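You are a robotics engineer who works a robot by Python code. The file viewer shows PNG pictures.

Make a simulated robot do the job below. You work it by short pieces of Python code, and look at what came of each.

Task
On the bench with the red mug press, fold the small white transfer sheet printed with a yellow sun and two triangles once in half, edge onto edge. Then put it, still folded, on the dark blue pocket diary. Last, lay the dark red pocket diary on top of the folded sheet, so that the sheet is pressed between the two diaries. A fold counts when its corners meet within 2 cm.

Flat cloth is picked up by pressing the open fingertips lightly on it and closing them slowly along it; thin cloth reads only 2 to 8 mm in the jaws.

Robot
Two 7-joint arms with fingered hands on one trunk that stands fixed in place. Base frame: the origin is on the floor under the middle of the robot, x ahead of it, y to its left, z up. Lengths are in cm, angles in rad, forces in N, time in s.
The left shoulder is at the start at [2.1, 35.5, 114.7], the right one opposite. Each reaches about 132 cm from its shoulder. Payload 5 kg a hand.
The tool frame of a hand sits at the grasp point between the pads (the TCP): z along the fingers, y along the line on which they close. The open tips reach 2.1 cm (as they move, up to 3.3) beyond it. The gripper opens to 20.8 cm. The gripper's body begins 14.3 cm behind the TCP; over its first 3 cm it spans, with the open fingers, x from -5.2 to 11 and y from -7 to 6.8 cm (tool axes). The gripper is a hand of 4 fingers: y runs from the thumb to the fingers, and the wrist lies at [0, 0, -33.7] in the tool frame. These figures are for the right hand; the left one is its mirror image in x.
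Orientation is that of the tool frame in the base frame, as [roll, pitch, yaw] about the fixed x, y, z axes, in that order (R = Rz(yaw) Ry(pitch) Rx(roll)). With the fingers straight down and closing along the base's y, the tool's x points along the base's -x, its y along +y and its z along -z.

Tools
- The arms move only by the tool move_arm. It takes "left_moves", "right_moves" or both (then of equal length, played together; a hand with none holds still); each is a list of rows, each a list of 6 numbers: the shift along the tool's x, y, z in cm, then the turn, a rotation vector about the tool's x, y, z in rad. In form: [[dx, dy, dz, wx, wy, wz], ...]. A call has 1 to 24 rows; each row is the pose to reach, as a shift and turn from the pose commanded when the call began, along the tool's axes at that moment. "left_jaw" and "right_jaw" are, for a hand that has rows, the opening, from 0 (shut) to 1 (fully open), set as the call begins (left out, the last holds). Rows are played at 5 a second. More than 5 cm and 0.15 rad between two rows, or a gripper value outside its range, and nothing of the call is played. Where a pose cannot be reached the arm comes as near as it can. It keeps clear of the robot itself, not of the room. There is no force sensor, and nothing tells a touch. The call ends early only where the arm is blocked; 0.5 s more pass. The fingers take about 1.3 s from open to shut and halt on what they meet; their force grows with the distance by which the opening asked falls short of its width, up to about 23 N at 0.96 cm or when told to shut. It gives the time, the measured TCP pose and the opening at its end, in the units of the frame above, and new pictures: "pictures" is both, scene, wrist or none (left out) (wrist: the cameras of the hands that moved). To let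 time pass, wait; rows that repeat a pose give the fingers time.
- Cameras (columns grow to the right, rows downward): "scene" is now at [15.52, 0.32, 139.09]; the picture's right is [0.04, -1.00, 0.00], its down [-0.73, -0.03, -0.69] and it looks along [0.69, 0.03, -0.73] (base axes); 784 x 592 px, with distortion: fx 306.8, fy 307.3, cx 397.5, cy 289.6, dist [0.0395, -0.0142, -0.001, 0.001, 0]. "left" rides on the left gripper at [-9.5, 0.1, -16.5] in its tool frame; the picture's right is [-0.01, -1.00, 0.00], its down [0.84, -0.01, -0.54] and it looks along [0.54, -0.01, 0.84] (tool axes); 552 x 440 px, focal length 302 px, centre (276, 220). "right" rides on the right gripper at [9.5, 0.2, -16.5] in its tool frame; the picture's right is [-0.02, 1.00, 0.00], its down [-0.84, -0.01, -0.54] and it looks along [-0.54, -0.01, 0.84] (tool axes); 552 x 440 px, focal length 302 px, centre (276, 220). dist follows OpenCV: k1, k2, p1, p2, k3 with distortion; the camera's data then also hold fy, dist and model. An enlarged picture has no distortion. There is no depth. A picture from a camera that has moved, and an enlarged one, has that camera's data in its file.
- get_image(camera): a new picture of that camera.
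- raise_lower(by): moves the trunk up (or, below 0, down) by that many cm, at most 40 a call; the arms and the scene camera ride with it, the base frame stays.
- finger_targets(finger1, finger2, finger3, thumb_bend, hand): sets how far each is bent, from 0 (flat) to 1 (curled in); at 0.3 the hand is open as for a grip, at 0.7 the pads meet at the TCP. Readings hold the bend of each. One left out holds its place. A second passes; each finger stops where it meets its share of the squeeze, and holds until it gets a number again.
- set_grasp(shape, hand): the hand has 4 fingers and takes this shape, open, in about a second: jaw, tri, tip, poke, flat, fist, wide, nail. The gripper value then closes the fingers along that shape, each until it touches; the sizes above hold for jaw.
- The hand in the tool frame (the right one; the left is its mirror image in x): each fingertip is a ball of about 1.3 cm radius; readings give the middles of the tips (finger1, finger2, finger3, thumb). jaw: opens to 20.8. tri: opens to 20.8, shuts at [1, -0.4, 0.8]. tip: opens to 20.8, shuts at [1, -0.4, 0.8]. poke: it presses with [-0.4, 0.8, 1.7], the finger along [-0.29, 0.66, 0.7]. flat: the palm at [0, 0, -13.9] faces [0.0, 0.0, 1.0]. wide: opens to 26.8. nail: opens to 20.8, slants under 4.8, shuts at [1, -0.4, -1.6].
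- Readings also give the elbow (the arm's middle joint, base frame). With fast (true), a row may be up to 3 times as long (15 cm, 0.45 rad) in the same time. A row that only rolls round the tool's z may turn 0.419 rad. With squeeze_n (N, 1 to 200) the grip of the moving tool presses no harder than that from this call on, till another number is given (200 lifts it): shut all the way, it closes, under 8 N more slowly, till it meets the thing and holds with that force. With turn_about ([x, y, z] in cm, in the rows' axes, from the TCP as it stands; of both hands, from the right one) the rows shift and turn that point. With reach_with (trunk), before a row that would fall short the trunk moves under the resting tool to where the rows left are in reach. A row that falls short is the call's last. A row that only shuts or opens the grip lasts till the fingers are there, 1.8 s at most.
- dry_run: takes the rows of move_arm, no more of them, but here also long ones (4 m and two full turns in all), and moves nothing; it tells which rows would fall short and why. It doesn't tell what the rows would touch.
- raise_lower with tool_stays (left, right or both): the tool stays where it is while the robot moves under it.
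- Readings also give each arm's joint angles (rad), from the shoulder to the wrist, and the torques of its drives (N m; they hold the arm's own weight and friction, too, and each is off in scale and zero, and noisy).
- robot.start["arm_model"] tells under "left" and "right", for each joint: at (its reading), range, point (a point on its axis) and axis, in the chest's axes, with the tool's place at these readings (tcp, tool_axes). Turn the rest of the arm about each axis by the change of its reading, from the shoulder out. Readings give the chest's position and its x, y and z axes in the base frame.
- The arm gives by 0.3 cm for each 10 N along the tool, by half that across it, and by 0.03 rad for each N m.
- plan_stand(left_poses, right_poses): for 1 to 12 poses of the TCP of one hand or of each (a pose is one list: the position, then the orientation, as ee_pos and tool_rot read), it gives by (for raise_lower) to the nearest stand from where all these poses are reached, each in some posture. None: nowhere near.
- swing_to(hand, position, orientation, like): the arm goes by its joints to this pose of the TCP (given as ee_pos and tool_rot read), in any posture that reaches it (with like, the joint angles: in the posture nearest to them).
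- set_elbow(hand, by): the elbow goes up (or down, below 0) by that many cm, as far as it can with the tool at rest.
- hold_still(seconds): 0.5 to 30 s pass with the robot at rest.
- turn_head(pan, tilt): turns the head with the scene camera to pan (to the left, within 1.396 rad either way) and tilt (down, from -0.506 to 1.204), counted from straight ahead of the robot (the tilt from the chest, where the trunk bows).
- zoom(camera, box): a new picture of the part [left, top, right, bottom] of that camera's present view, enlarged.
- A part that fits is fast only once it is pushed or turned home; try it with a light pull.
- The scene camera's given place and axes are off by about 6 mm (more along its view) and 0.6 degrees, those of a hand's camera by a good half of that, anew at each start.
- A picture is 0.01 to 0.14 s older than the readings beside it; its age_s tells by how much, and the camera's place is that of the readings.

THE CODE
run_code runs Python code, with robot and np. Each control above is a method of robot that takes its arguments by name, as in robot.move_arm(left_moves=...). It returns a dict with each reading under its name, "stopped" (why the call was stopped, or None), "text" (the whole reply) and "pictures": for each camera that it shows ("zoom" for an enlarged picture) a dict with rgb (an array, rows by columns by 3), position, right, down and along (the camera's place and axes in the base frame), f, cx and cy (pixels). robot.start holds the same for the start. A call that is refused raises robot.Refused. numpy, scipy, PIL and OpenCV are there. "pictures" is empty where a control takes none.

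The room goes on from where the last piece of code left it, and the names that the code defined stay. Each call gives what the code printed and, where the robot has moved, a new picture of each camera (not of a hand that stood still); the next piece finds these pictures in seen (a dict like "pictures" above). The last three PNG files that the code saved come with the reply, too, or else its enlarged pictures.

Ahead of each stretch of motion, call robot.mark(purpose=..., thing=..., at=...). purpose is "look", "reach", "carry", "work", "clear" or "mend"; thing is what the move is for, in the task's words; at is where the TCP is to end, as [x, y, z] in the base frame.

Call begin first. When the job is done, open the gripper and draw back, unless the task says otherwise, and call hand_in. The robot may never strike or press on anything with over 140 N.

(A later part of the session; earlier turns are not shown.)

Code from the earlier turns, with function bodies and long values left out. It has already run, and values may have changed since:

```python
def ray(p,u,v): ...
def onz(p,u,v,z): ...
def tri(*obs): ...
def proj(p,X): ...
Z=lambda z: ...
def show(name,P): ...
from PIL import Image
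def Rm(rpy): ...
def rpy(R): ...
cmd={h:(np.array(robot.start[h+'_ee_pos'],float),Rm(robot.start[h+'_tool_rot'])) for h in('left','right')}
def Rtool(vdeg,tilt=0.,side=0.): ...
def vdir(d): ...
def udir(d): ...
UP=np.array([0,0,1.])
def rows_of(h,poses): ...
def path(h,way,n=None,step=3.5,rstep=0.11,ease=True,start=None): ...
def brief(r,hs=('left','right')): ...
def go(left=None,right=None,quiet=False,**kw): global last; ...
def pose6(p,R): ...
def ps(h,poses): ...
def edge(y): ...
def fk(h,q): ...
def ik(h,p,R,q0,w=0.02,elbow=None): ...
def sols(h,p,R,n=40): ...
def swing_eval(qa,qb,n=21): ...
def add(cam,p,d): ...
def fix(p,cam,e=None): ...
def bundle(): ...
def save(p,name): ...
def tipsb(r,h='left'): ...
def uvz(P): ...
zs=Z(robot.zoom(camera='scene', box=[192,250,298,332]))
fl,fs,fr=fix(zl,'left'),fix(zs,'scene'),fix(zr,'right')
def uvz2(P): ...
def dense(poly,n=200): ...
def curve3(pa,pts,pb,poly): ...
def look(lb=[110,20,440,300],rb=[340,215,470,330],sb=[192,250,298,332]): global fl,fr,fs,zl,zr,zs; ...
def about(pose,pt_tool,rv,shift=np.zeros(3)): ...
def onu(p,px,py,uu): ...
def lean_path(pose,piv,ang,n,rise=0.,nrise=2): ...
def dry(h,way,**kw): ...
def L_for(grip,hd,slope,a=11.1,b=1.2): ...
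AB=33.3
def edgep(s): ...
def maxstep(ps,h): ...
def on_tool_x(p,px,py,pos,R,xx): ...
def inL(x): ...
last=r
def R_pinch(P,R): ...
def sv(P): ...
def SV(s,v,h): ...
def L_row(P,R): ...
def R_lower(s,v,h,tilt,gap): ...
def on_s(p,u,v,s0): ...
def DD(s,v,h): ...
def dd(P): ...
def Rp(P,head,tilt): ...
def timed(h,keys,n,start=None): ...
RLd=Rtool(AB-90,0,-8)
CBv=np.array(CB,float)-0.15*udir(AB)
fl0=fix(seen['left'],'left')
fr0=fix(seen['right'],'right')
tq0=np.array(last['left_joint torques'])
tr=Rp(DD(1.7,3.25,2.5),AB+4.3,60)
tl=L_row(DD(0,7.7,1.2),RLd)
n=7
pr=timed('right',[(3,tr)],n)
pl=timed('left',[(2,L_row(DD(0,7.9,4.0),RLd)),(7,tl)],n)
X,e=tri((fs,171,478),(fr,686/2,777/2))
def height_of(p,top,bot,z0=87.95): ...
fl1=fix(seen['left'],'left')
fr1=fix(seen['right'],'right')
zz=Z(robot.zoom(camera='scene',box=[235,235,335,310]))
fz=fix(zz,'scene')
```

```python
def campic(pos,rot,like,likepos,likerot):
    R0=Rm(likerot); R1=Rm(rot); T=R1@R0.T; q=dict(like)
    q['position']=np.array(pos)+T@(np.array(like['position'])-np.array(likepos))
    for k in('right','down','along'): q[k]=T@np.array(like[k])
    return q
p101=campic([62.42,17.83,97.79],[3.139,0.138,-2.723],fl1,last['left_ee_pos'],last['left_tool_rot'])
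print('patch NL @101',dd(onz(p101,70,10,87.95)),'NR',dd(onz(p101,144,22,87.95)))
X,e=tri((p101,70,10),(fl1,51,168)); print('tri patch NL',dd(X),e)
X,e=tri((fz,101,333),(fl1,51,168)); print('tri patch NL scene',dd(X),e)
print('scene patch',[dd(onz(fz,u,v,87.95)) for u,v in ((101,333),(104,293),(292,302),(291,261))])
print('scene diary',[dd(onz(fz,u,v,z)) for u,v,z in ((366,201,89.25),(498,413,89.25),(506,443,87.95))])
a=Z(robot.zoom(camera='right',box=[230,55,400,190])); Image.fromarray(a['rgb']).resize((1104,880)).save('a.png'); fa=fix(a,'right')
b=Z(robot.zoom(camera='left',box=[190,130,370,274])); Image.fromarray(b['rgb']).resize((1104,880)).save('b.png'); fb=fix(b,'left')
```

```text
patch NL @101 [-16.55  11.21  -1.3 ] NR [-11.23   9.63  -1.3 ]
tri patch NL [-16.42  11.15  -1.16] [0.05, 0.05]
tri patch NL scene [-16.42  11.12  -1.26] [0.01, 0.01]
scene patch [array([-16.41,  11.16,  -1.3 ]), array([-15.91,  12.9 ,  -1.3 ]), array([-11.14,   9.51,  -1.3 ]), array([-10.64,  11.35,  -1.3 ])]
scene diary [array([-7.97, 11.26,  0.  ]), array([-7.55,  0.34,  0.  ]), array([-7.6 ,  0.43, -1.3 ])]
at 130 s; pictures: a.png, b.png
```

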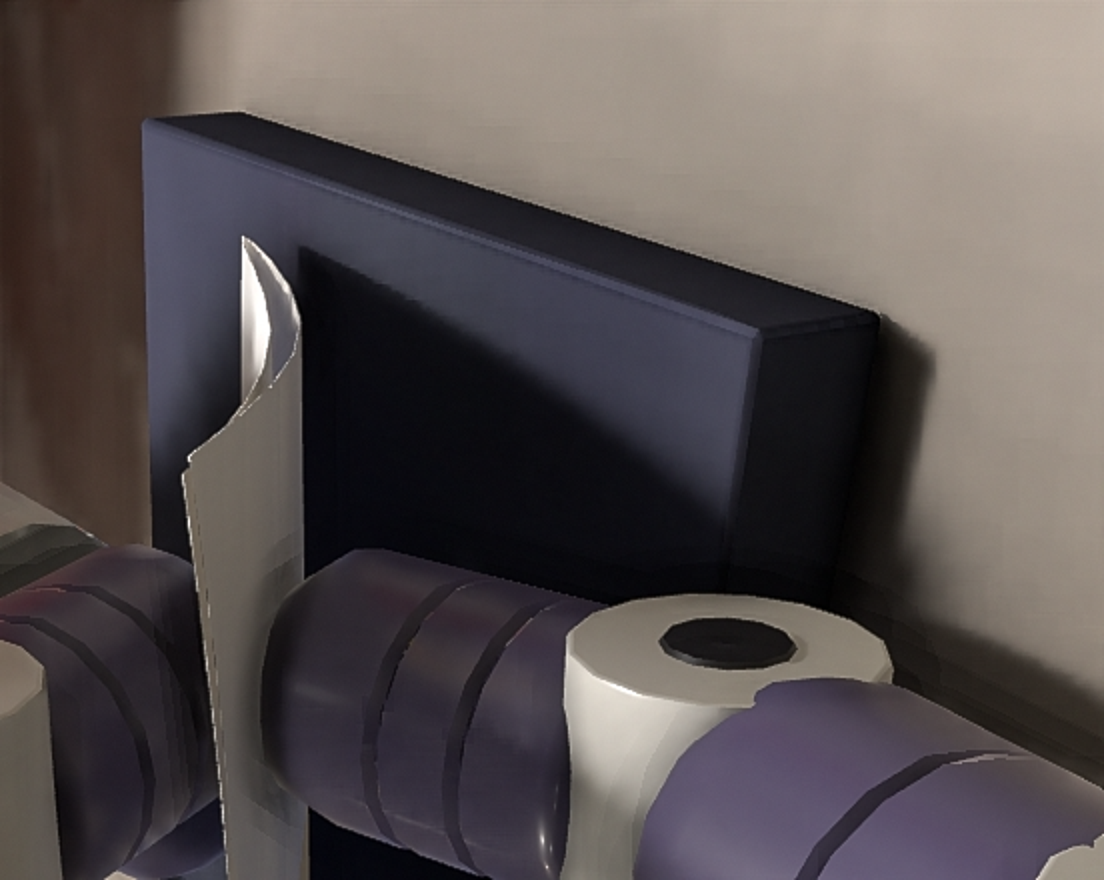

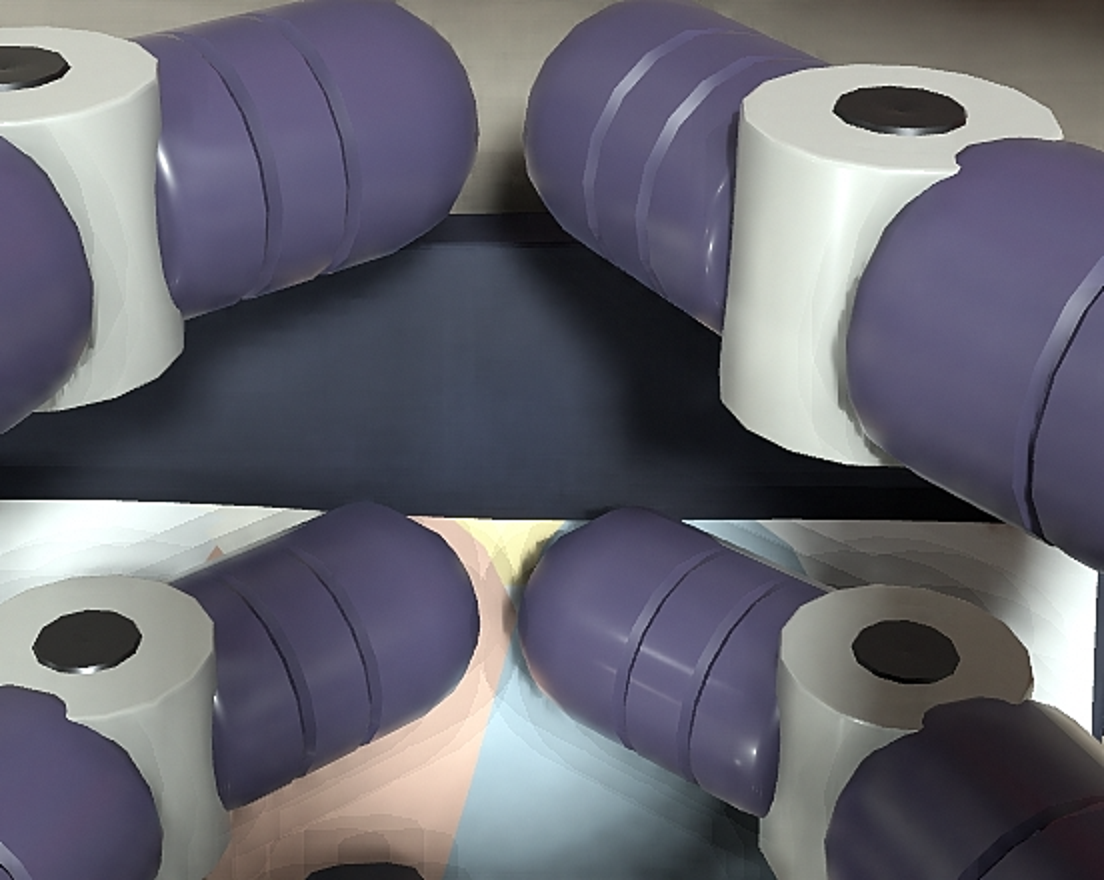

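```python
CBv=CBv+0.05*udir(AB)+0.4*vdir(AB); AB=34.3
tl=(cmd['left'][0]+0.35*UP,cmd['left'][1])
R2=Rtool(AB+1.5,60)
p0=cmd['right'][0]; z0=cmd['right'][1][:,2]
kr=[(1,(p0+0.3*UP,cmd['right'][1])),(3,(p0+0.45*UP-0.9*z0,cmd['right'][1])),(7,(p0+0.2*UP-4.5*z0+0.5*udir(AB),R2))]
pr=timed('right',kr,7); pl=timed('left',[(2,tl)],7)
print(dry('right',pr))
robot.mark(purpose='clear',thing='transfer sheet',at=pr[-1][0].tolist())
r=go(left=pl,right=pr,right_jaw=1.1/20.8)
print(np.array([dd(p) for p in tipsb(last,'right')]))
print(np.array([dd(p) for p in tipsb(last,'left')]))
print(np.array(last['left_joint torques'])-tq0)
look(lb=[130,140,420,372],rb=[150,60,400,340],sb=[275,220,385,303])
```

```text
every row is in reach
t 131.8 stopped None
left pos [75.15 22.54 92.16] err [-0.04 -0.08  0.11] rerr [3. 6. 2.] open 0.42 bend [0.69, 0.69, 0.69, 0.69]
  tips [[-2.91, 1.47, 0.84], [2.83, 1.51, 0.79], [2.84, -1.44, 0.9], [-2.84, -1.44, 0.82]] 
  tips base [[76.85, 25.41, 91.71], [72.07, 22.32, 91.0], [73.69, 19.86, 90.89], [78.39, 22.93, 91.73]]
  q [1.689, 0.572, -1.517, 1.656, -1.597, 1.689, 0.089] tq [65.22, -2.9, 28.29, -0.05, -1.14, 0.86, -0.09] elbow [46.49, 59.94, 120.1]
right pos [66.81 14.05 94.76] err [0.08 0.02 0.15] rerr [ 3. -3. -1.] open 1.18 bend [0.68, 0.68, 0.68, 0.68]
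  tips [[2.84, 1.78, 0.9], [-2.95, 1.79, 0.78], [-2.89, -1.94, 0.92], [2.92, -1.76, 0.81]] 
  tips base [[68.39, 11.69, 92.77], [64.9, 16.31, 92.82], [66.54, 17.42, 95.99], [69.8, 12.61, 95.88]]
  q [2.089, 0.188, -2.114, 2.171, -2.665, 0.946, 1.993] tq [52.31, 7.94, 15.63, -16.38, -2.97, 1.83, -0.15] elbow [47.23, -41.88, 138.13]
[[ 5.23 -1.72  3.52]
 [-0.55 -2.    3.57]
 [-0.55 -0.02  6.74]
 [ 5.26 -0.04  6.63]]
[[-1.33 13.    2.46]
 [-1.48  7.31  1.75]
 [ 1.47  7.25  1.64]
 [ 1.58 12.87  2.48]]
[-4.29 -0.3  -2.76  0.07 -0.12  0.76 -0.11]
at 132 s; pictures: scene, right, left, a.png, b.png, c.png
```

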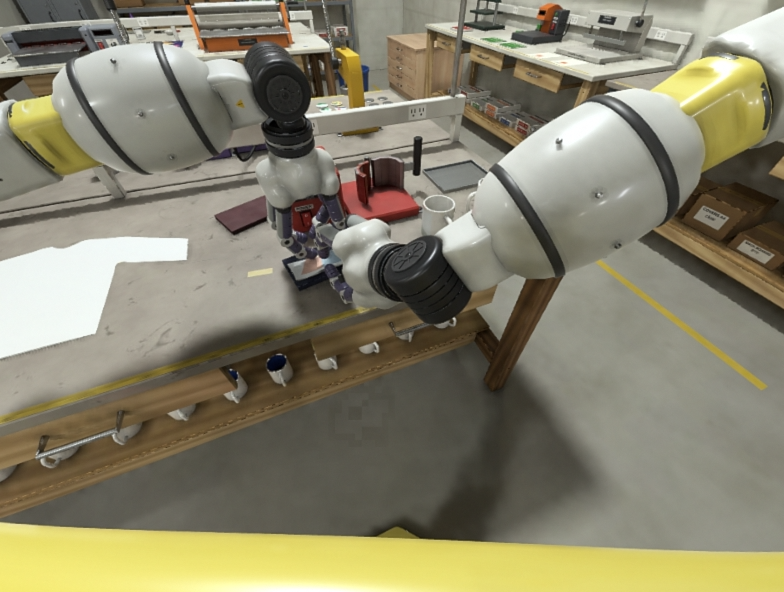

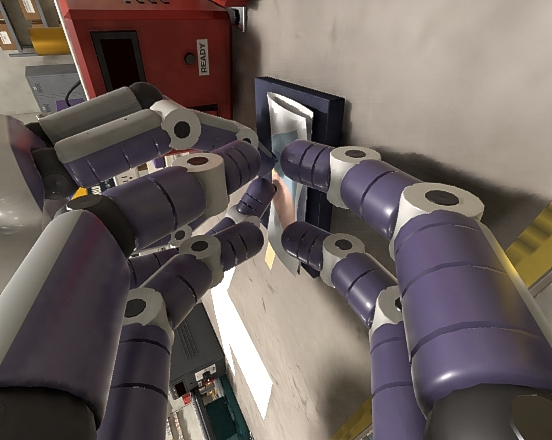

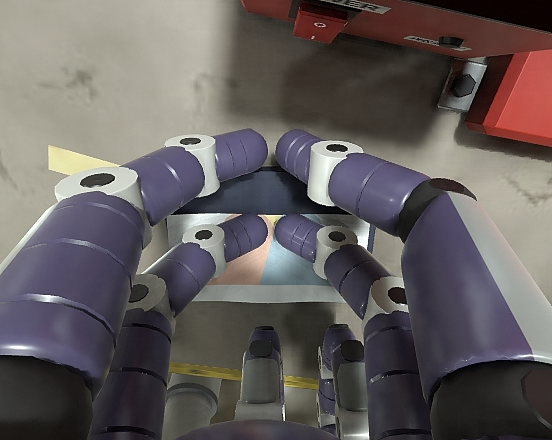

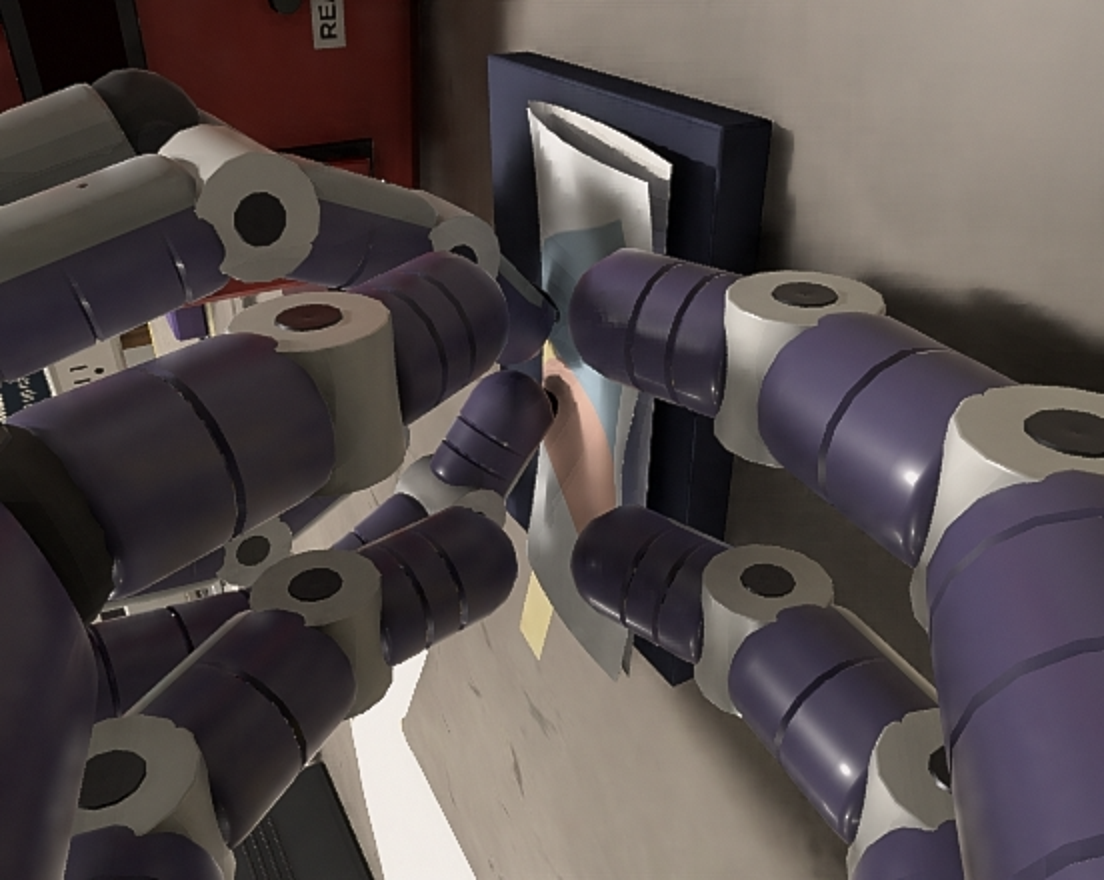

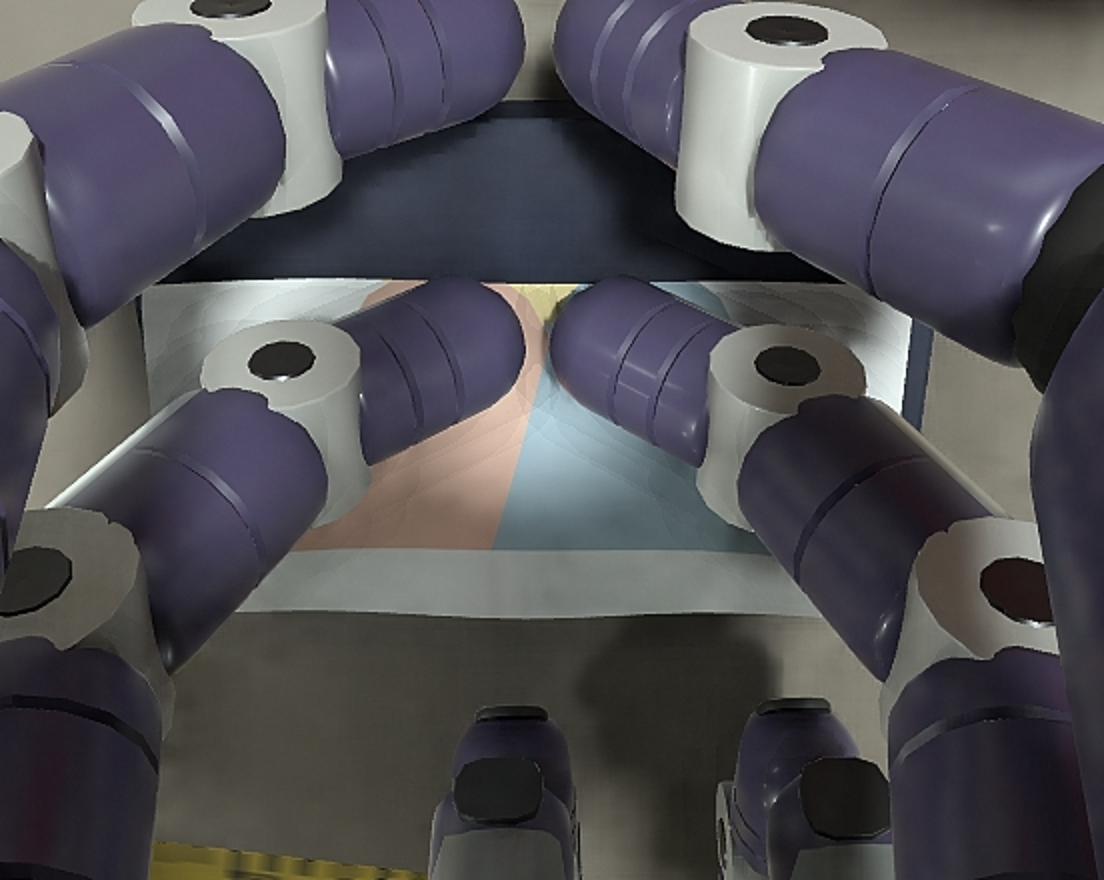

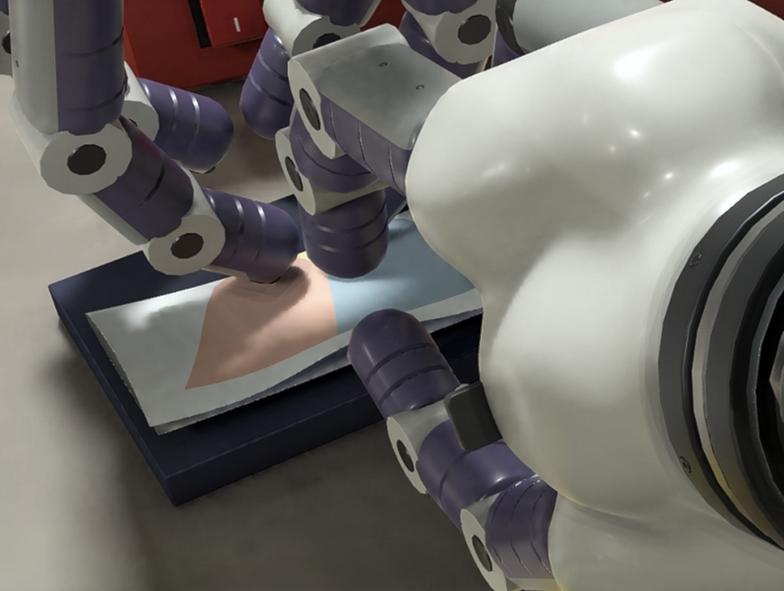

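```python
TL,e=tri((fs,150,427),(fr,617/2,682/2)); print('topL',dd(TL),e)
BL,e=tri((fs,159,435),(fr,628/2,676/2)); print('botL',dd(BL),e,np.linalg.norm(TL-BL))
X,e=tri((fs,85,313),(fl,140/2,286/2)); print('ridgeL',dd(X),e)
X,e=tri((fr,528/2,102/2),(fl,912/2,286/2)); print('ridgeR',dd(X),e)
X,e=tri((fs,335,338),(fl,494/2,549/2)); print('pink/blue',dd(X),e)
X,e=tri((fs,169,476),(fr,674/2,686/2)); print('diary NL',dd(X),e)
for h in (0.6,1,1.4,1.8):
    print(h,'topR',dd(onz(fr,648/2,183/2,89.25+h)),'botR',dd(onz(fr,672/2,164/2,89.25+h)),'edge',[np.round(dd(onz(fl,u/2,v/2,89.25+h)),2).tolist() for u,v in ((240,611),(530,618),(810,616))])
print('right',[dd(onz(fr,u/2,v/2,89.25)) for u,v in ((489,57),(722,125),(674,686))],'scene',[dd(onz(fs,u,v,89.25)) for u,v in ((49,286),(169,476))],'left',[dd(onz(fl,u/2,v/2,89.25)) for u,v in ((540,116),(932,340),(137,305))])
print(last['chest position'] if 'chest position' in last else [k for k in last])
```

```text
topL [-7.65  0.66  1.81] [0.02, 0.02]
botL [-7.49  0.56  1.47] [0.03, 0.03] 0.38438302934453844
ridgeL [-7.46  8.03  0.83] [0.01, 0.01]
ridgeR [7.19 7.88 0.73] [0.06, 0.06]
pink/blue [-0.97  2.1   1.13] [0.08, 0.08]
diary NL [-7.71 -0.25  0.42] [0.01, 0.01]
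0.6 topR [6.33 2.27 0.6 ] botR [6.95 1.4  0.6 ] edge [[-6.59, 0.05, 0.6], [-0.18, -0.2, 0.6], [6.05, -0.2, 0.6]]
1 topR [6.52 1.71 1.  ] botR [7.12 0.86 1.  ] edge [[-6.46, 0.39, 1.0], [-0.17, 0.14, 1.0], [5.94, 0.14, 1.0]]
1.4 topR [6.71 1.15 1.4 ] botR [7.29 0.33 1.4 ] edge [[-6.32, 0.72, 1.4], [-0.16, 0.48, 1.4], [5.82, 0.48, 1.4]]
1.8 topR [6.9  0.58 1.8 ] botR [ 7.46 -0.21  1.8 ] edge [[-6.18, 1.05, 1.8], [-0.15, 0.82, 1.8], [5.71, 0.82, 1.8]]
right [array([ 7.68, 11.61,  0.  ]), array([7.87, 0.54, 0.  ]), array([-8.34,  0.24,  0.  ])] scene [array([-7.91, 11.04,  0.  ]), array([-7.64,  0.21,  0.  ])] left [array([ 0.15, 11.07,  0.  ]), array([8.06, 6.36, 0.  ]), array([-7.93,  7.25,  0.  ])]
[0.1, 0.08, 114.69]
at 132 s; pictures: none, as the robot has not moved
```

```python
def RD(s,v,h,tilt=60,gap=0.0,head=None):
    R=Rtool(AB if head is None else head,tilt); return (DD(s,v,h)-R@np.array([0,gap/2+1.3,0.82]),R)
n=11
tr=RD(2.6,1.25,1.4)
pr=timed('right',[(3,RD(2.6,0.7,3.8)),(7,tr)],n)
tl=L_row(DD(-1.0,7.8,5.5),Rtool(AB-84,0,-7))
pl=timed('left',[(7,cmd['left']),(9,(cmd['left'][0]+1.6*UP,cmd['left'][1])),(11,tl)],n)
print(dry('right',pr),dry('left',pl))
tqr=np.array(last['right_joint torques'])
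robot.mark(purpose='work',thing='transfer sheet',at=tr[0].tolist())
r=go(left=pl,right=pr,right_jaw=0.3/20.8)
print(np.array([dd(p) for p in tipsb(last,'right')]))
print(np.array(last['right_joint torques'])-tqr)
look(lb=[130,140,420,372],rb=[150,60,400,340],sb=[275,220,385,303])
```

```text
every row is in reach every row is in reach
t 134.5 stopped None
left pos [74.88 23.99 96.02] err [ 0.02 -0.01  0.07] rerr [ 1. -1.  1.] open 0.44 bend [0.69, 0.69, 0.69, 0.69]
  tips [[-2.91, 1.47, 0.84], [2.83, 1.51, 0.79], [2.84, -1.44, 0.9], [-2.84, -1.44, 0.82]] 
  tips base [[76.21, 27.04, 95.54], [71.84, 23.39, 94.89], [73.74, 21.14, 94.78], [78.04, 24.78, 95.56]]
  q [1.726, 0.579, -1.494, 1.635, -1.552, 1.745, 0.183] tq [68.59, -3.16, 30.73, -1.46, -1.07, 0.42, -0.01] elbow [46.18, 60.4, 121.73]
right pos [69.36 15.36 92.41] err [ 0.05 -0.15  0.22] rerr [ 0. -4.  1.] open 0.0 bend [0.71, 0.71, 0.71, 0.7]
  tips [[2.81, 0.88, 0.78], [-2.91, 1.02, 0.78], [-2.88, -0.97, 0.8], [2.93, -0.95, 0.8]] 
  tips base [[71.14, 13.18, 91.25], [67.85, 17.86, 91.15], [68.7, 18.4, 92.86], [71.98, 13.6, 92.82]]
  q [2.047, 0.147, -2.131, 2.096, -2.677, 0.942, 2.004] tq [53.66, 6.58, 16.19, -15.94, -2.72, 1.74, -0.1] elbow [48.59, -39.59, 136.42]
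[[ 5.55  1.39  2.  ]
 [-0.17  1.3   1.9 ]
 [-0.14  2.31  3.61]
 [ 5.67  2.32  3.57]]
[ 1.35 -1.36  0.56  0.44  0.25 -0.09  0.05]
at 134 s; pictures: scene, right, left, a.png, b.png, c.png
```

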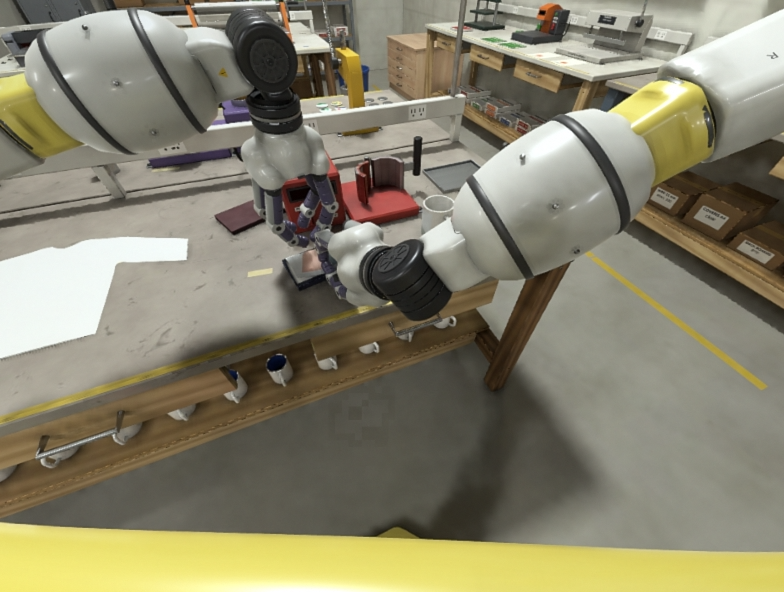

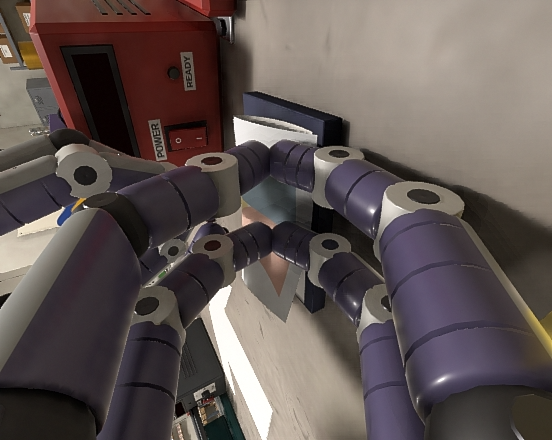

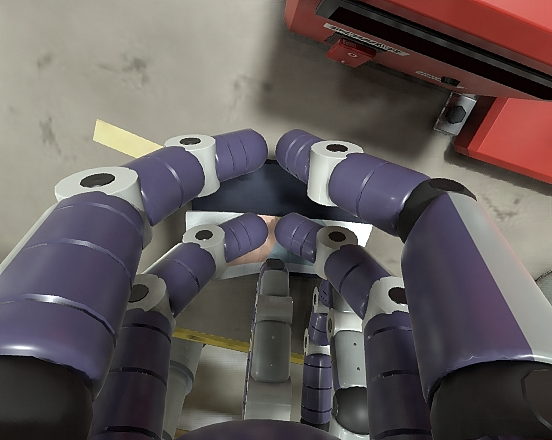

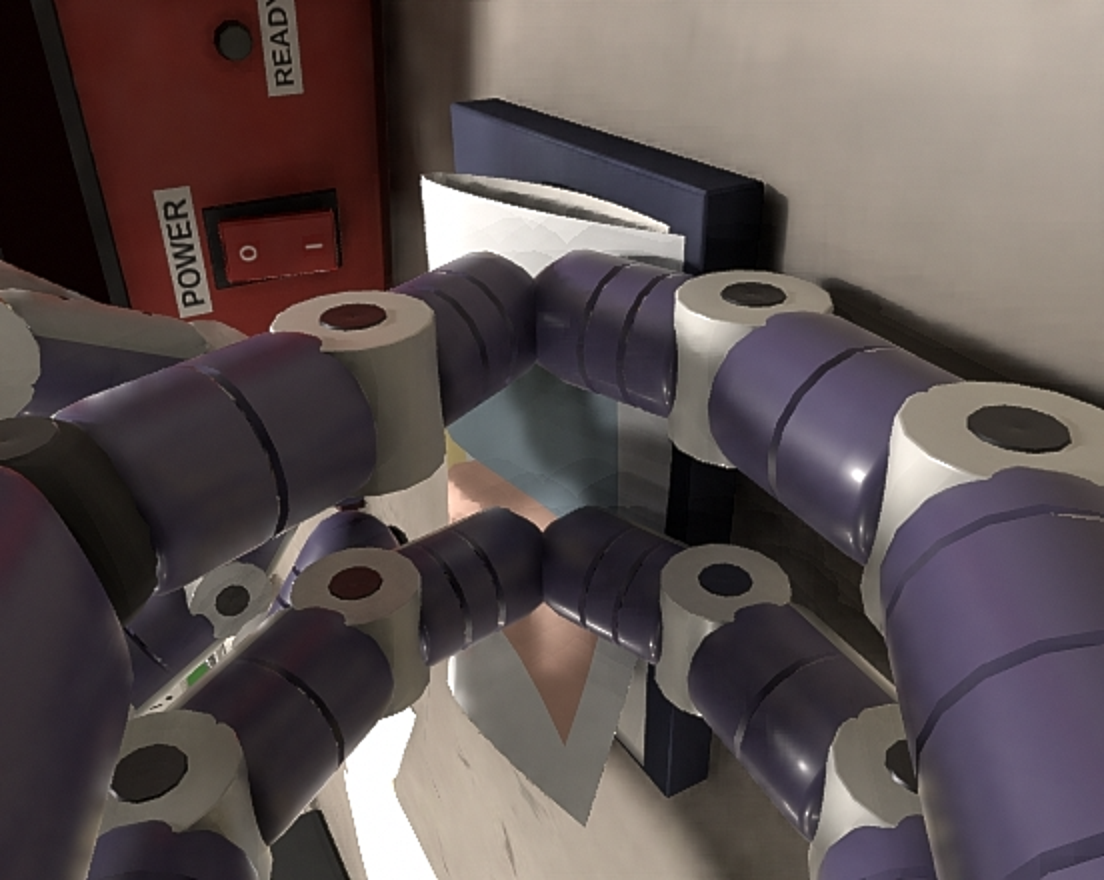

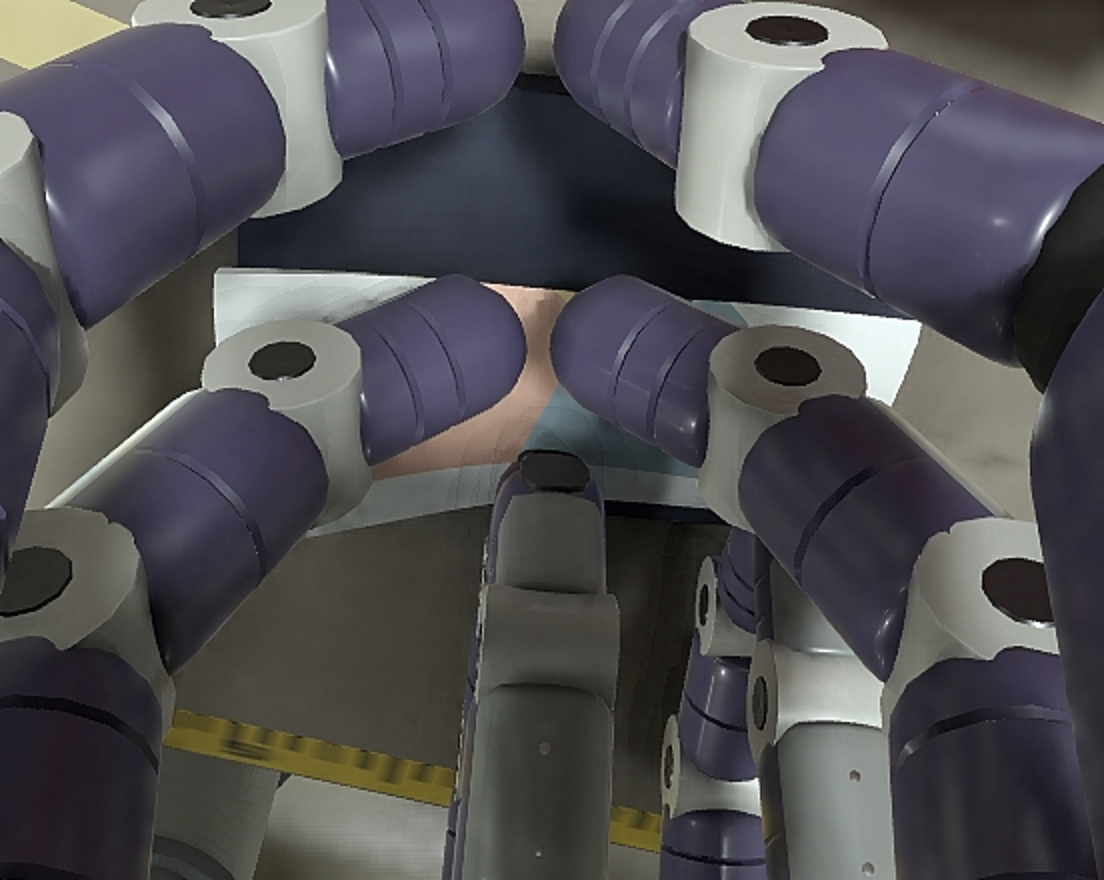

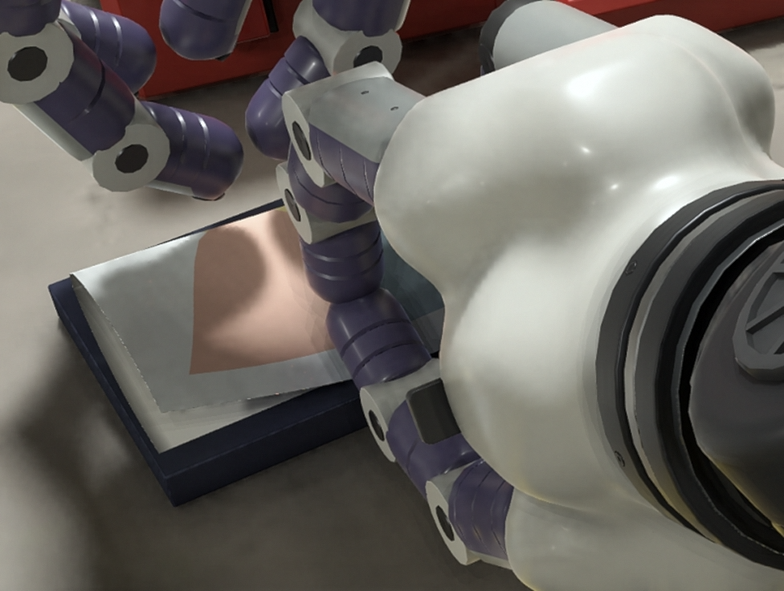

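```python
TL,e=tri((fs,161,412),(fr,586/2,826/2)); print('topL',dd(TL),e)
BL,e=tri((fs,160,454),(fr,644/2,766/2)); print('botL',dd(BL),e,np.linalg.norm(TL-BL))
X,e=tri((fs,70,273),(fl,217/2,269/2)); print('ridgeL',dd(X),e)
X,e=tri((fr,422/2,176/2),(fl,921/2,321/2)); print('ridgeR',dd(X),e)
X,e=tri((fs,190,374),(fr,566/2,746/2)); print('pink tip',dd(X),e)
X,e=tri((fs,169,476),(fr,667/2,797/2)); print('diary NL',dd(X),e)
for h in (0.3,0.6,1):
    print(h,'topR',dd(onz(fr,685/2,238/2,89.25+h)),'botR',dd(onz(fr,668/2,227/2,89.25+h)))
print('right',[dd(onz(fr,u/2,v/2,89.25)) for u,v in ((452,104),(708,193),(667,797))],'scene',[dd(onz(fs,u,v,89.25)) for u,v in ((49,286),(169,476))])
print(last['chest position'])
```

```text
topL [-7.31 -0.18  3.08] [0.08, 0.08]
botL [-7.58  0.86  0.56] [0.1, 0.1] 2.7441289156063498
ridgeL [-7.53  7.44  3.06] [0.01, 0.01]
ridgeR [7.03 7.83 2.87] [0.11, 0.11]
pink tip [-5.91  1.25  2.81] [0.08, 0.08]
diary NL [-7.69 -0.24  0.58] [0.1, 0.1]
0.3 topR [6.84 1.04 0.3 ] botR [6.91 1.6  0.3 ]
0.6 topR [6.99 0.65 0.6 ] botR [7.06 1.2  0.6 ]
1 topR [7.2  0.13 1.  ] botR [7.26 0.66 1.  ]
right [array([ 7.56, 12.18,  0.  ]), array([7.7 , 0.82, 0.  ]), array([-8.9 ,  0.63,  0.  ])] scene [array([-7.88, 11.06,  0.  ]), array([-7.62,  0.23,  0.  ])]
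[0.11, 0.06, 114.7]
at 134 s; pictures: none, as the robot has not moved
```

```python
RLd=Rtool(AB-90,0,-8)
n=13
pin=L_row(DD(-0.1,6.95,1.55),RLd)
tl=L_row(DD(-1.0,7.6,5.5),Rtool(AB-84,0,-7))
pl=timed('left',[(1.6,L_row(DD(-0.3,6.85,4.3),RLd)),(4,pin),(9,pin),(11,(pin[0]+1.6*UP,pin[1])),(13,tl)],n)
tr=RD(1.0,2.0,1.1)
pr=timed('right',[(4,cmd['right']),(5.3,RD(2.4,1.35,1.95)),(7.5,RD(1.1,1.95,1.9)),(9,tr)],n)
print(dry('right',pr),dry('left',pl))
robot.mark(purpose='mend',thing='transfer sheet',at=tr[0].tolist())
r=go(left=pl,right=pr)
print(np.array([dd(p) for p in tipsb(last,'right')]))
print(np.array(last['right_joint torques'])-tqr)
look(lb=[130,140,420,372],rb=[150,60,400,340],sb=[275,220,385,303])
```

```text
every row is in reach every row is in reach
t 137.6 stopped None
left pos [74.64 23.78 96.06] err [-0.06 -0.11  0.11] rerr [ 1. -1.  1.] open 0.42 bend [0.69, 0.69, 0.69, 0.69]
  tips [[-2.91, 1.47, 0.84], [2.87, 1.52, 0.92], [2.84, -1.44, 0.9], [-2.84, -1.44, 0.82]] 
  tips base [[75.97, 26.83, 95.58], [71.57, 23.17, 94.79], [73.5, 20.93, 94.82], [77.8, 24.57, 95.6]]
  q [1.724, 0.578, -1.496, 1.639, -1.553, 1.744, 0.188] tq [68.26, -4.07, 31.43, -0.96, -0.84, 0.3, -0.04] elbow [46.49, 60.46, 122.11]
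right pos [69.07 16.98 92.61] err [ 0.04 -0.27  0.72] rerr [-2. -1. -2.] open 0.0 bend [0.71, 0.71, 0.71, 0.7]
  tips [[2.81, 0.88, 0.78], [-2.89, 0.75, 0.78], [-2.96, -1.07, 0.81], [2.85, -1.07, 0.81]] 
  tips base [[70.85, 14.79, 91.46], [67.68, 19.53, 91.57], [68.42, 20.12, 93.13], [71.7, 15.33, 93.13]]
  q [2.044, 0.112, -2.121, 2.073, -2.655, 0.949, 2.002] tq [46.01, 3.81, 11.61, -13.23, -1.08, -0.41, -0.01] elbow [48.22, -37.98, 136.77]
[[ 4.06  2.06  2.21]
 [-1.64  2.11  2.32]
 [-1.72  3.05  3.88]
 [ 4.09  3.06  3.88]]
[-6.3  -4.13 -4.02  3.15  1.89 -2.24  0.14]
at 138 s; pictures: scene, right, a.png, b.png, c.png
```

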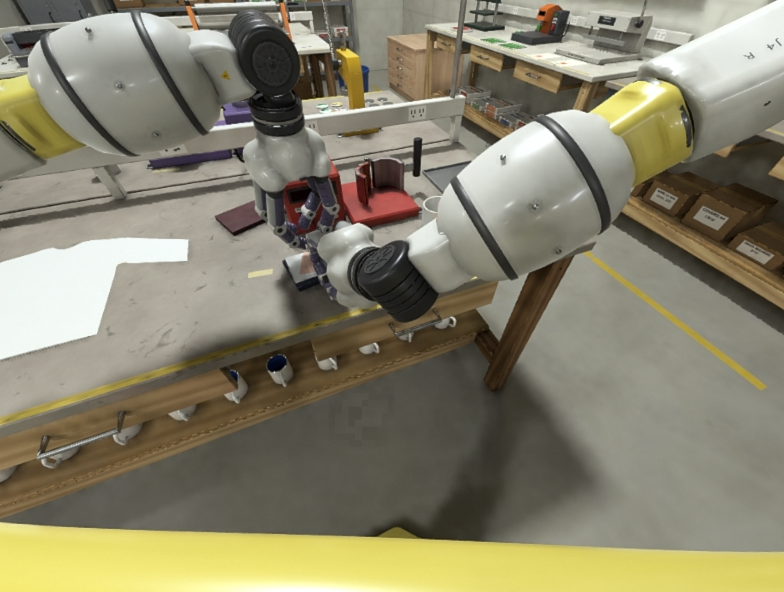

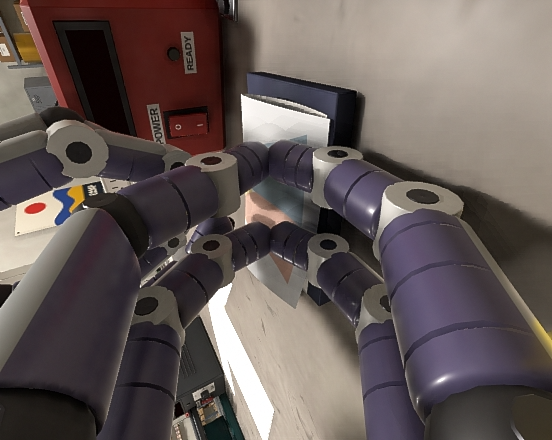

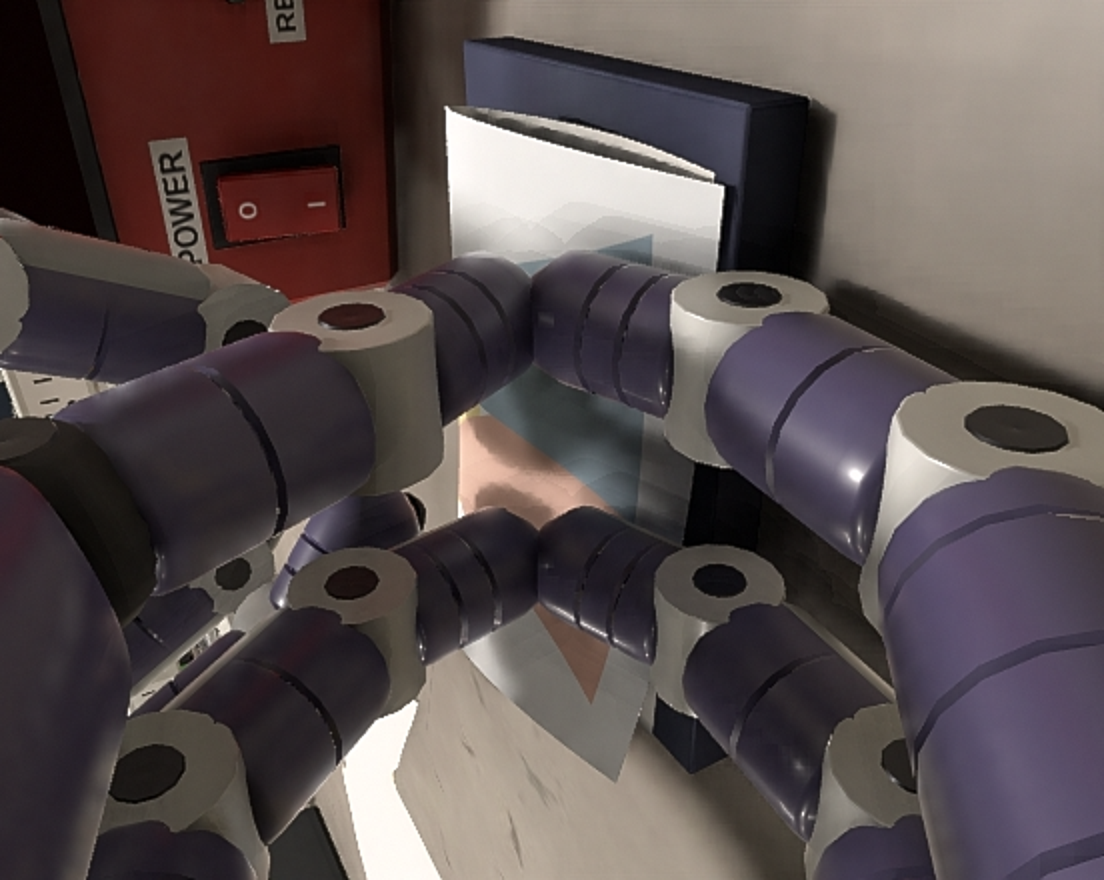

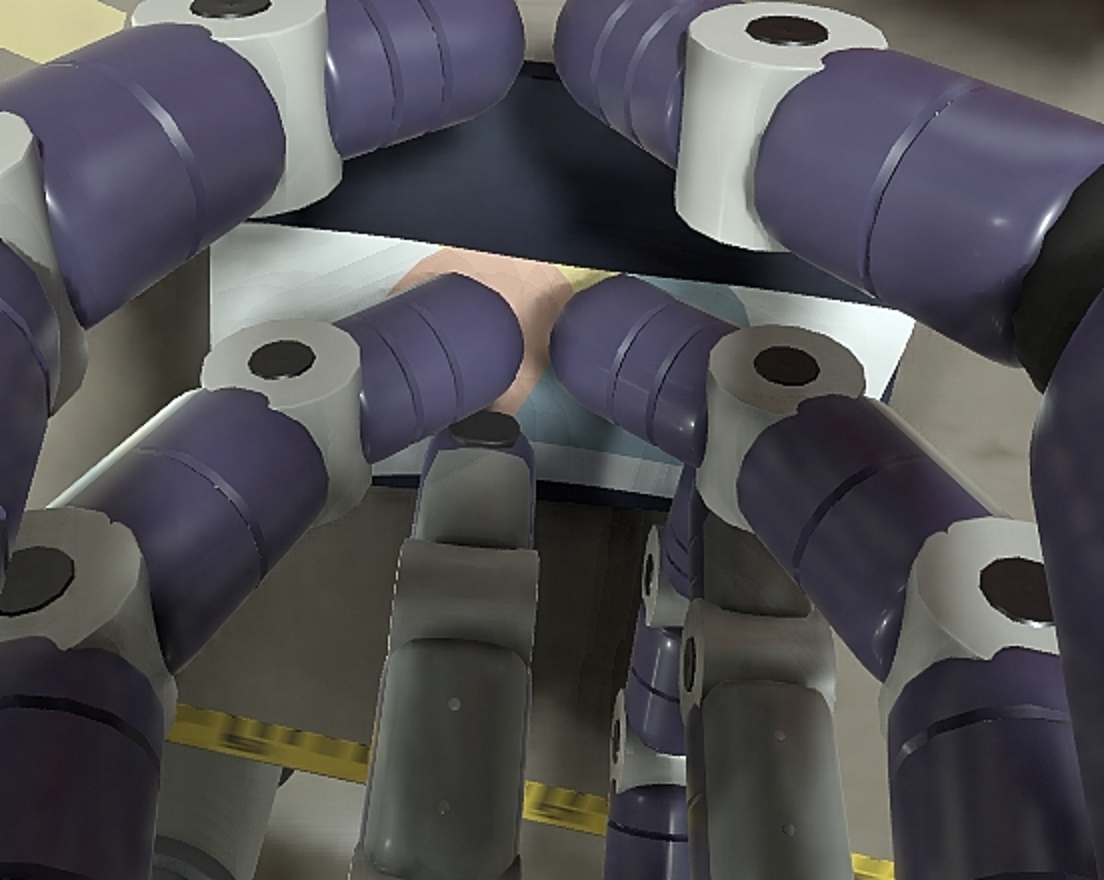

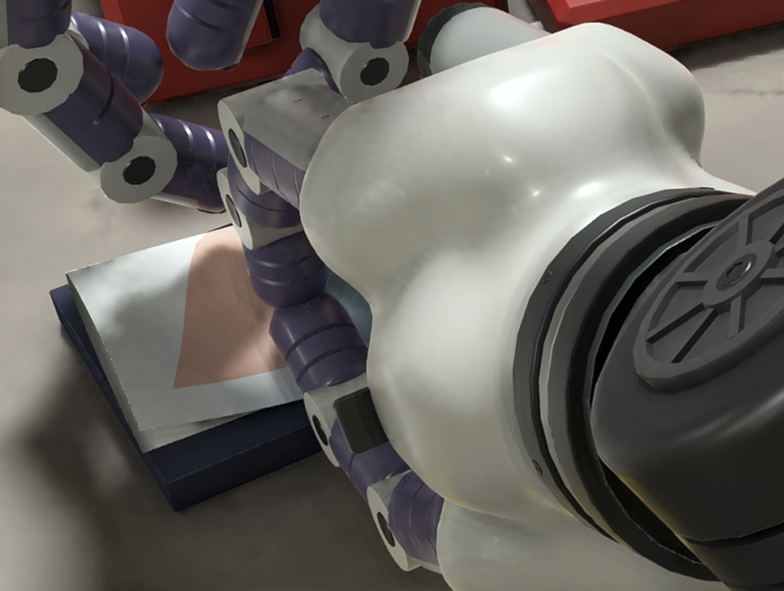

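```python
TL,e=tri((fs,139,432),(fr,617/2,782/2)); print('topL',dd(TL),e)
for h in (0.2,0.5): print('botL',dd(onz(fs,145,453,89.25+h)),np.linalg.norm(TL-onz(fs,145,453,89.25+h)))
X,e=tri((fs,65,273),(fl,212/2,216/2)); print('ridgeL',dd(X),e)
X,e=tri((fr,445/2,107/2),(fl,916/2,314/2)); print('ridgeR',dd(X),e)
X,e=tri((fs,173,388),(fr,594/2,706/2)); print('pink tip',dd(X),e)
X,e=tri((fs,171,483),(fr,691/2,773/2)); print('diary NL',dd(X),e)
for h in (0.6,1,1.4):
    print(h,'topR',dd(onz(fr,723/2,185/2,89.25+h)),'botR',dd(onz(fr,713/2,174/2,89.25+h)))
for z in (89.25,89.55,89.8):
    print('right',[dd(onz(fr,u/2,v/2,z)) for u,v in ((465,42),(749,103),(691,773))],'scene',[dd(onz(fs,u,v,z)) for u,v in ((49,291),(171,483))])
print('left far',dd(onz(fl,540/2,78/2,89.25)),'near',dd(onz(fl,590/2,505/2,89.25)),dd(onz(fl,390/2,487/2,89.25)),'sheet edge',dd(onz(fl,590/2,486/2,89.55)),dd(onz(fl,390/2,476/2,89.55)))
print(last['chest position'])
```

```text
topL [-8.    0.72  2.13] [0.12, 0.12]
botL [-7.92  1.66  0.2 ] 2.144015348730383
botL [-7.96  1.33  0.5 ] 1.7397199286312468
ridgeL [-7.62  8.16  2.82] [0.01, 0.01]
ridgeR [7.03 7.62 2.71] [0.07, 0.07]
pink tip [-6.43  1.98  2.11] [0.07, 0.07]
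diary NL [-7.72 -0.19  0.51] [0.13, 0.13]
0.6 topR [6.54 0.62 0.6 ] botR [6.67 0.92 0.6 ]
1 topR [6.7  0.14 1.  ] botR [6.82 0.43 1.  ]
1.4 topR [ 6.86 -0.34  1.4 ] botR [ 6.97 -0.06  1.4 ]
right [array([ 7.6 , 12.17,  0.  ]), array([7.79, 0.84, 0.  ]), array([-8.73,  0.59,  0.  ])] scene [array([-7.95, 11.14,  0.  ]), array([-7.66,  0.16,  0.  ])]
right [array([ 7.68, 11.52,  0.3 ]), array([7.87, 0.49, 0.3 ]), array([-8.23,  0.25,  0.3 ])] scene [array([-7.99, 10.76,  0.3 ]), array([-7.7 , -0.15,  0.3 ])]
right [array([ 7.75, 10.99,  0.55]), array([7.94, 0.2 , 0.55]), array([-7.8 , -0.03,  0.55])] scene [array([-8.03, 10.44,  0.55]), array([-7.74, -0.42,  0.55])]
left far [-1.31 11.02  0.  ] near [1.23 0.08 0.  ] [-3.93  0.03  0.  ] sheet edge [1.12 0.86 0.3 ] [-3.92  0.58  0.3 ]
[-0.08, 0.05, 114.98]
at 138 s; pictures: none, as the robot has not moved
```

```python
def spheres(h,pose,g):
    p,R=pose; S=[]; yt=g/2+1.3; y1=yt+1.8-0.08*g; y2=5.1+0.25*g
    for x in(-2.9,2.9):
        for sg in(-1,1):
            ch=[(np.array([x,sg*yt,0.85]),1.5),(np.array([x,sg*y1,-3.4]),1.8),(np.array([x,sg*y2,-7.5]),1.9),(np.array([x,sg*5.5,-13]),2.1)]
            for (a,ra),(b,rb) in zip(ch[:-1],ch[1:]):
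                for t in(0,.33,.67): S.append((p+R@(a+(b-a)*t),ra+(min(rb,1.55)-ra)*t if t else ra))
            S.append((p+R@ch[-1][0],2.1))
    S.append((p+R@np.array([0,0,-19]),7.5)); S.append((p+R@np.array([0,0,-28]),6))
    S.append((p+R@np.array([9.5 if h=='right' else -9.5,0,-17.5]),3.5))
    return S
def boxdist(P,o,head,lo,hi):
    d=P-o; q=np.array([d@udir(head),d@vdir(head),d[2]]); return np.linalg.norm(np.maximum(np.maximum(np.array(lo)-q,q-np.array(hi)),0))
PO=np.array([83.4,30.6,87.95])
def pressdist(P): return min(boxdist(P,PO,23.6,(0,0,0),(15,24,14.5)),boxdist(P,PO,23.6,(2.5,-1.3,2.5),(6,0,7.5)))
def clear(pl,gl,pr,gr):
    A=spheres('left',pl,gl); B=spheres('right',pr,gr)
    return (round(min(np.linalg.norm(a-b)-ra-rb for a,ra in A for b,rb in B),1), round(min(pressdist(a)-ra for a,ra in A),1))
CR=np.array([91.95,44.9,89.25]); AR=47.7
G=CR-3.5*udir(AR)
n=19
kl=[(4,(np.array([72.6,28.5,99.0]),Rtool(-42,0,-5))),(9,(np.array([72.0,40,101.0]),Rtool(-3))),(14,(np.array([81.5,47.0,100.0]),Rtool(35))),(19,(np.array([G[0]-0.3,G[1],96.0]),Rtool(AR)))]
pl=timed('left',kl,n); print(maxstep(pl,'left'),dry('left',pl))
for i,p in enumerate(pl): print(i,p[0],clear(p,min(15,0.4+(i+1)*0.2*7),cmd['right'],0),clear(p,min(15,0.4+(i+1)*0.2*16),cmd['right'],0))
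```

```text
(np.float64(2.9162459934656733), 0.16368764905027772) every row is in reach
0 [74.41 24.32 96.32] (np.float64(2.1), np.float64(4.5)) (np.float64(2.4), np.float64(4.2))
1 [73.75 25.43 97.21] (np.float64(3.3), np.float64(4.5)) (np.float64(3.4), np.float64(3.9))
2 [73.04 26.93 98.22] (np.float64(4.1), np.float64(4.6)) (np.float64(4.6), np.float64(3.6))
3 [72.6 28.5 99. ] (np.float64(5.2), np.float64(4.3)) (np.float64(6.0), np.float64(3.0))
4 [72.41 30.39 99.55] (np.float64(6.7), np.float64(3.1)) (np.float64(8.0), np.float64(1.5))
5 [ 72.24  32.81 100.09] (np.float64(9.0), np.float64(2.5)) (np.float64(10.1), np.float64(0.3))
6 [ 72.12  35.43 100.55] (np.float64(12.0), np.float64(3.9)) (np.float64(12.8), np.float64(2.3))
7 [ 72.03  37.93 100.88] (np.float64(14.8), np.float64(3.6)) (np.float64(15.4), np.float64(2.4))
8 [ 72.  40. 101.] (np.float64(15.9), np.float64(5.2)) (np.float64(16.1), np.float64(4.9))
9 [ 72.72  41.83 100.95] (np.float64(16.5), np.float64(7.3)) (np.float64(16.5), np.float64(7.3))
10 [ 74.54  43.67 100.8 ] (np.float64(16.8), np.float64(9.4)) (np.float64(16.8), np.float64(9.4))
11 [ 76.94  45.3  100.58] (np.float64(17.2), np.float64(11.3)) (np.float64(17.2), np.float64(11.3))
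12 [ 79.43  46.49 100.31] (np.float64(17.9), np.float64(12.0)) (np.float64(17.9), np.float64(12.0))
13 [ 81.5  47.  100. ] (np.float64(18.6), np.float64(10.0)) (np.float64(18.6), np.float64(10.0))
14 [83.36 47.09 99.38] (np.float64(19.1), np.float64(8.2)) (np.float64(19.1), np.float64(8.2))
15 [85.37 47.16 98.36] (np.float64(19.9), np.float64(6.8)) (np.float64(19.9), np.float64(6.8))
16 [87.21 47.21 97.25] (np.float64(20.8), np.float64(5.8)) (np.float64(20.8), np.float64(5.8))
17 [88.54 47.24 96.36] (np.float64(21.6), np.float64(5.0)) (np.float64(21.6), np.float64(5.0))
18 [89.06 47.26 96.  ] (np.float64(21.9), np.float64(4.7)) (np.float64(21.9), np.float64(4.7))
at 138 s; pictures: scene
```

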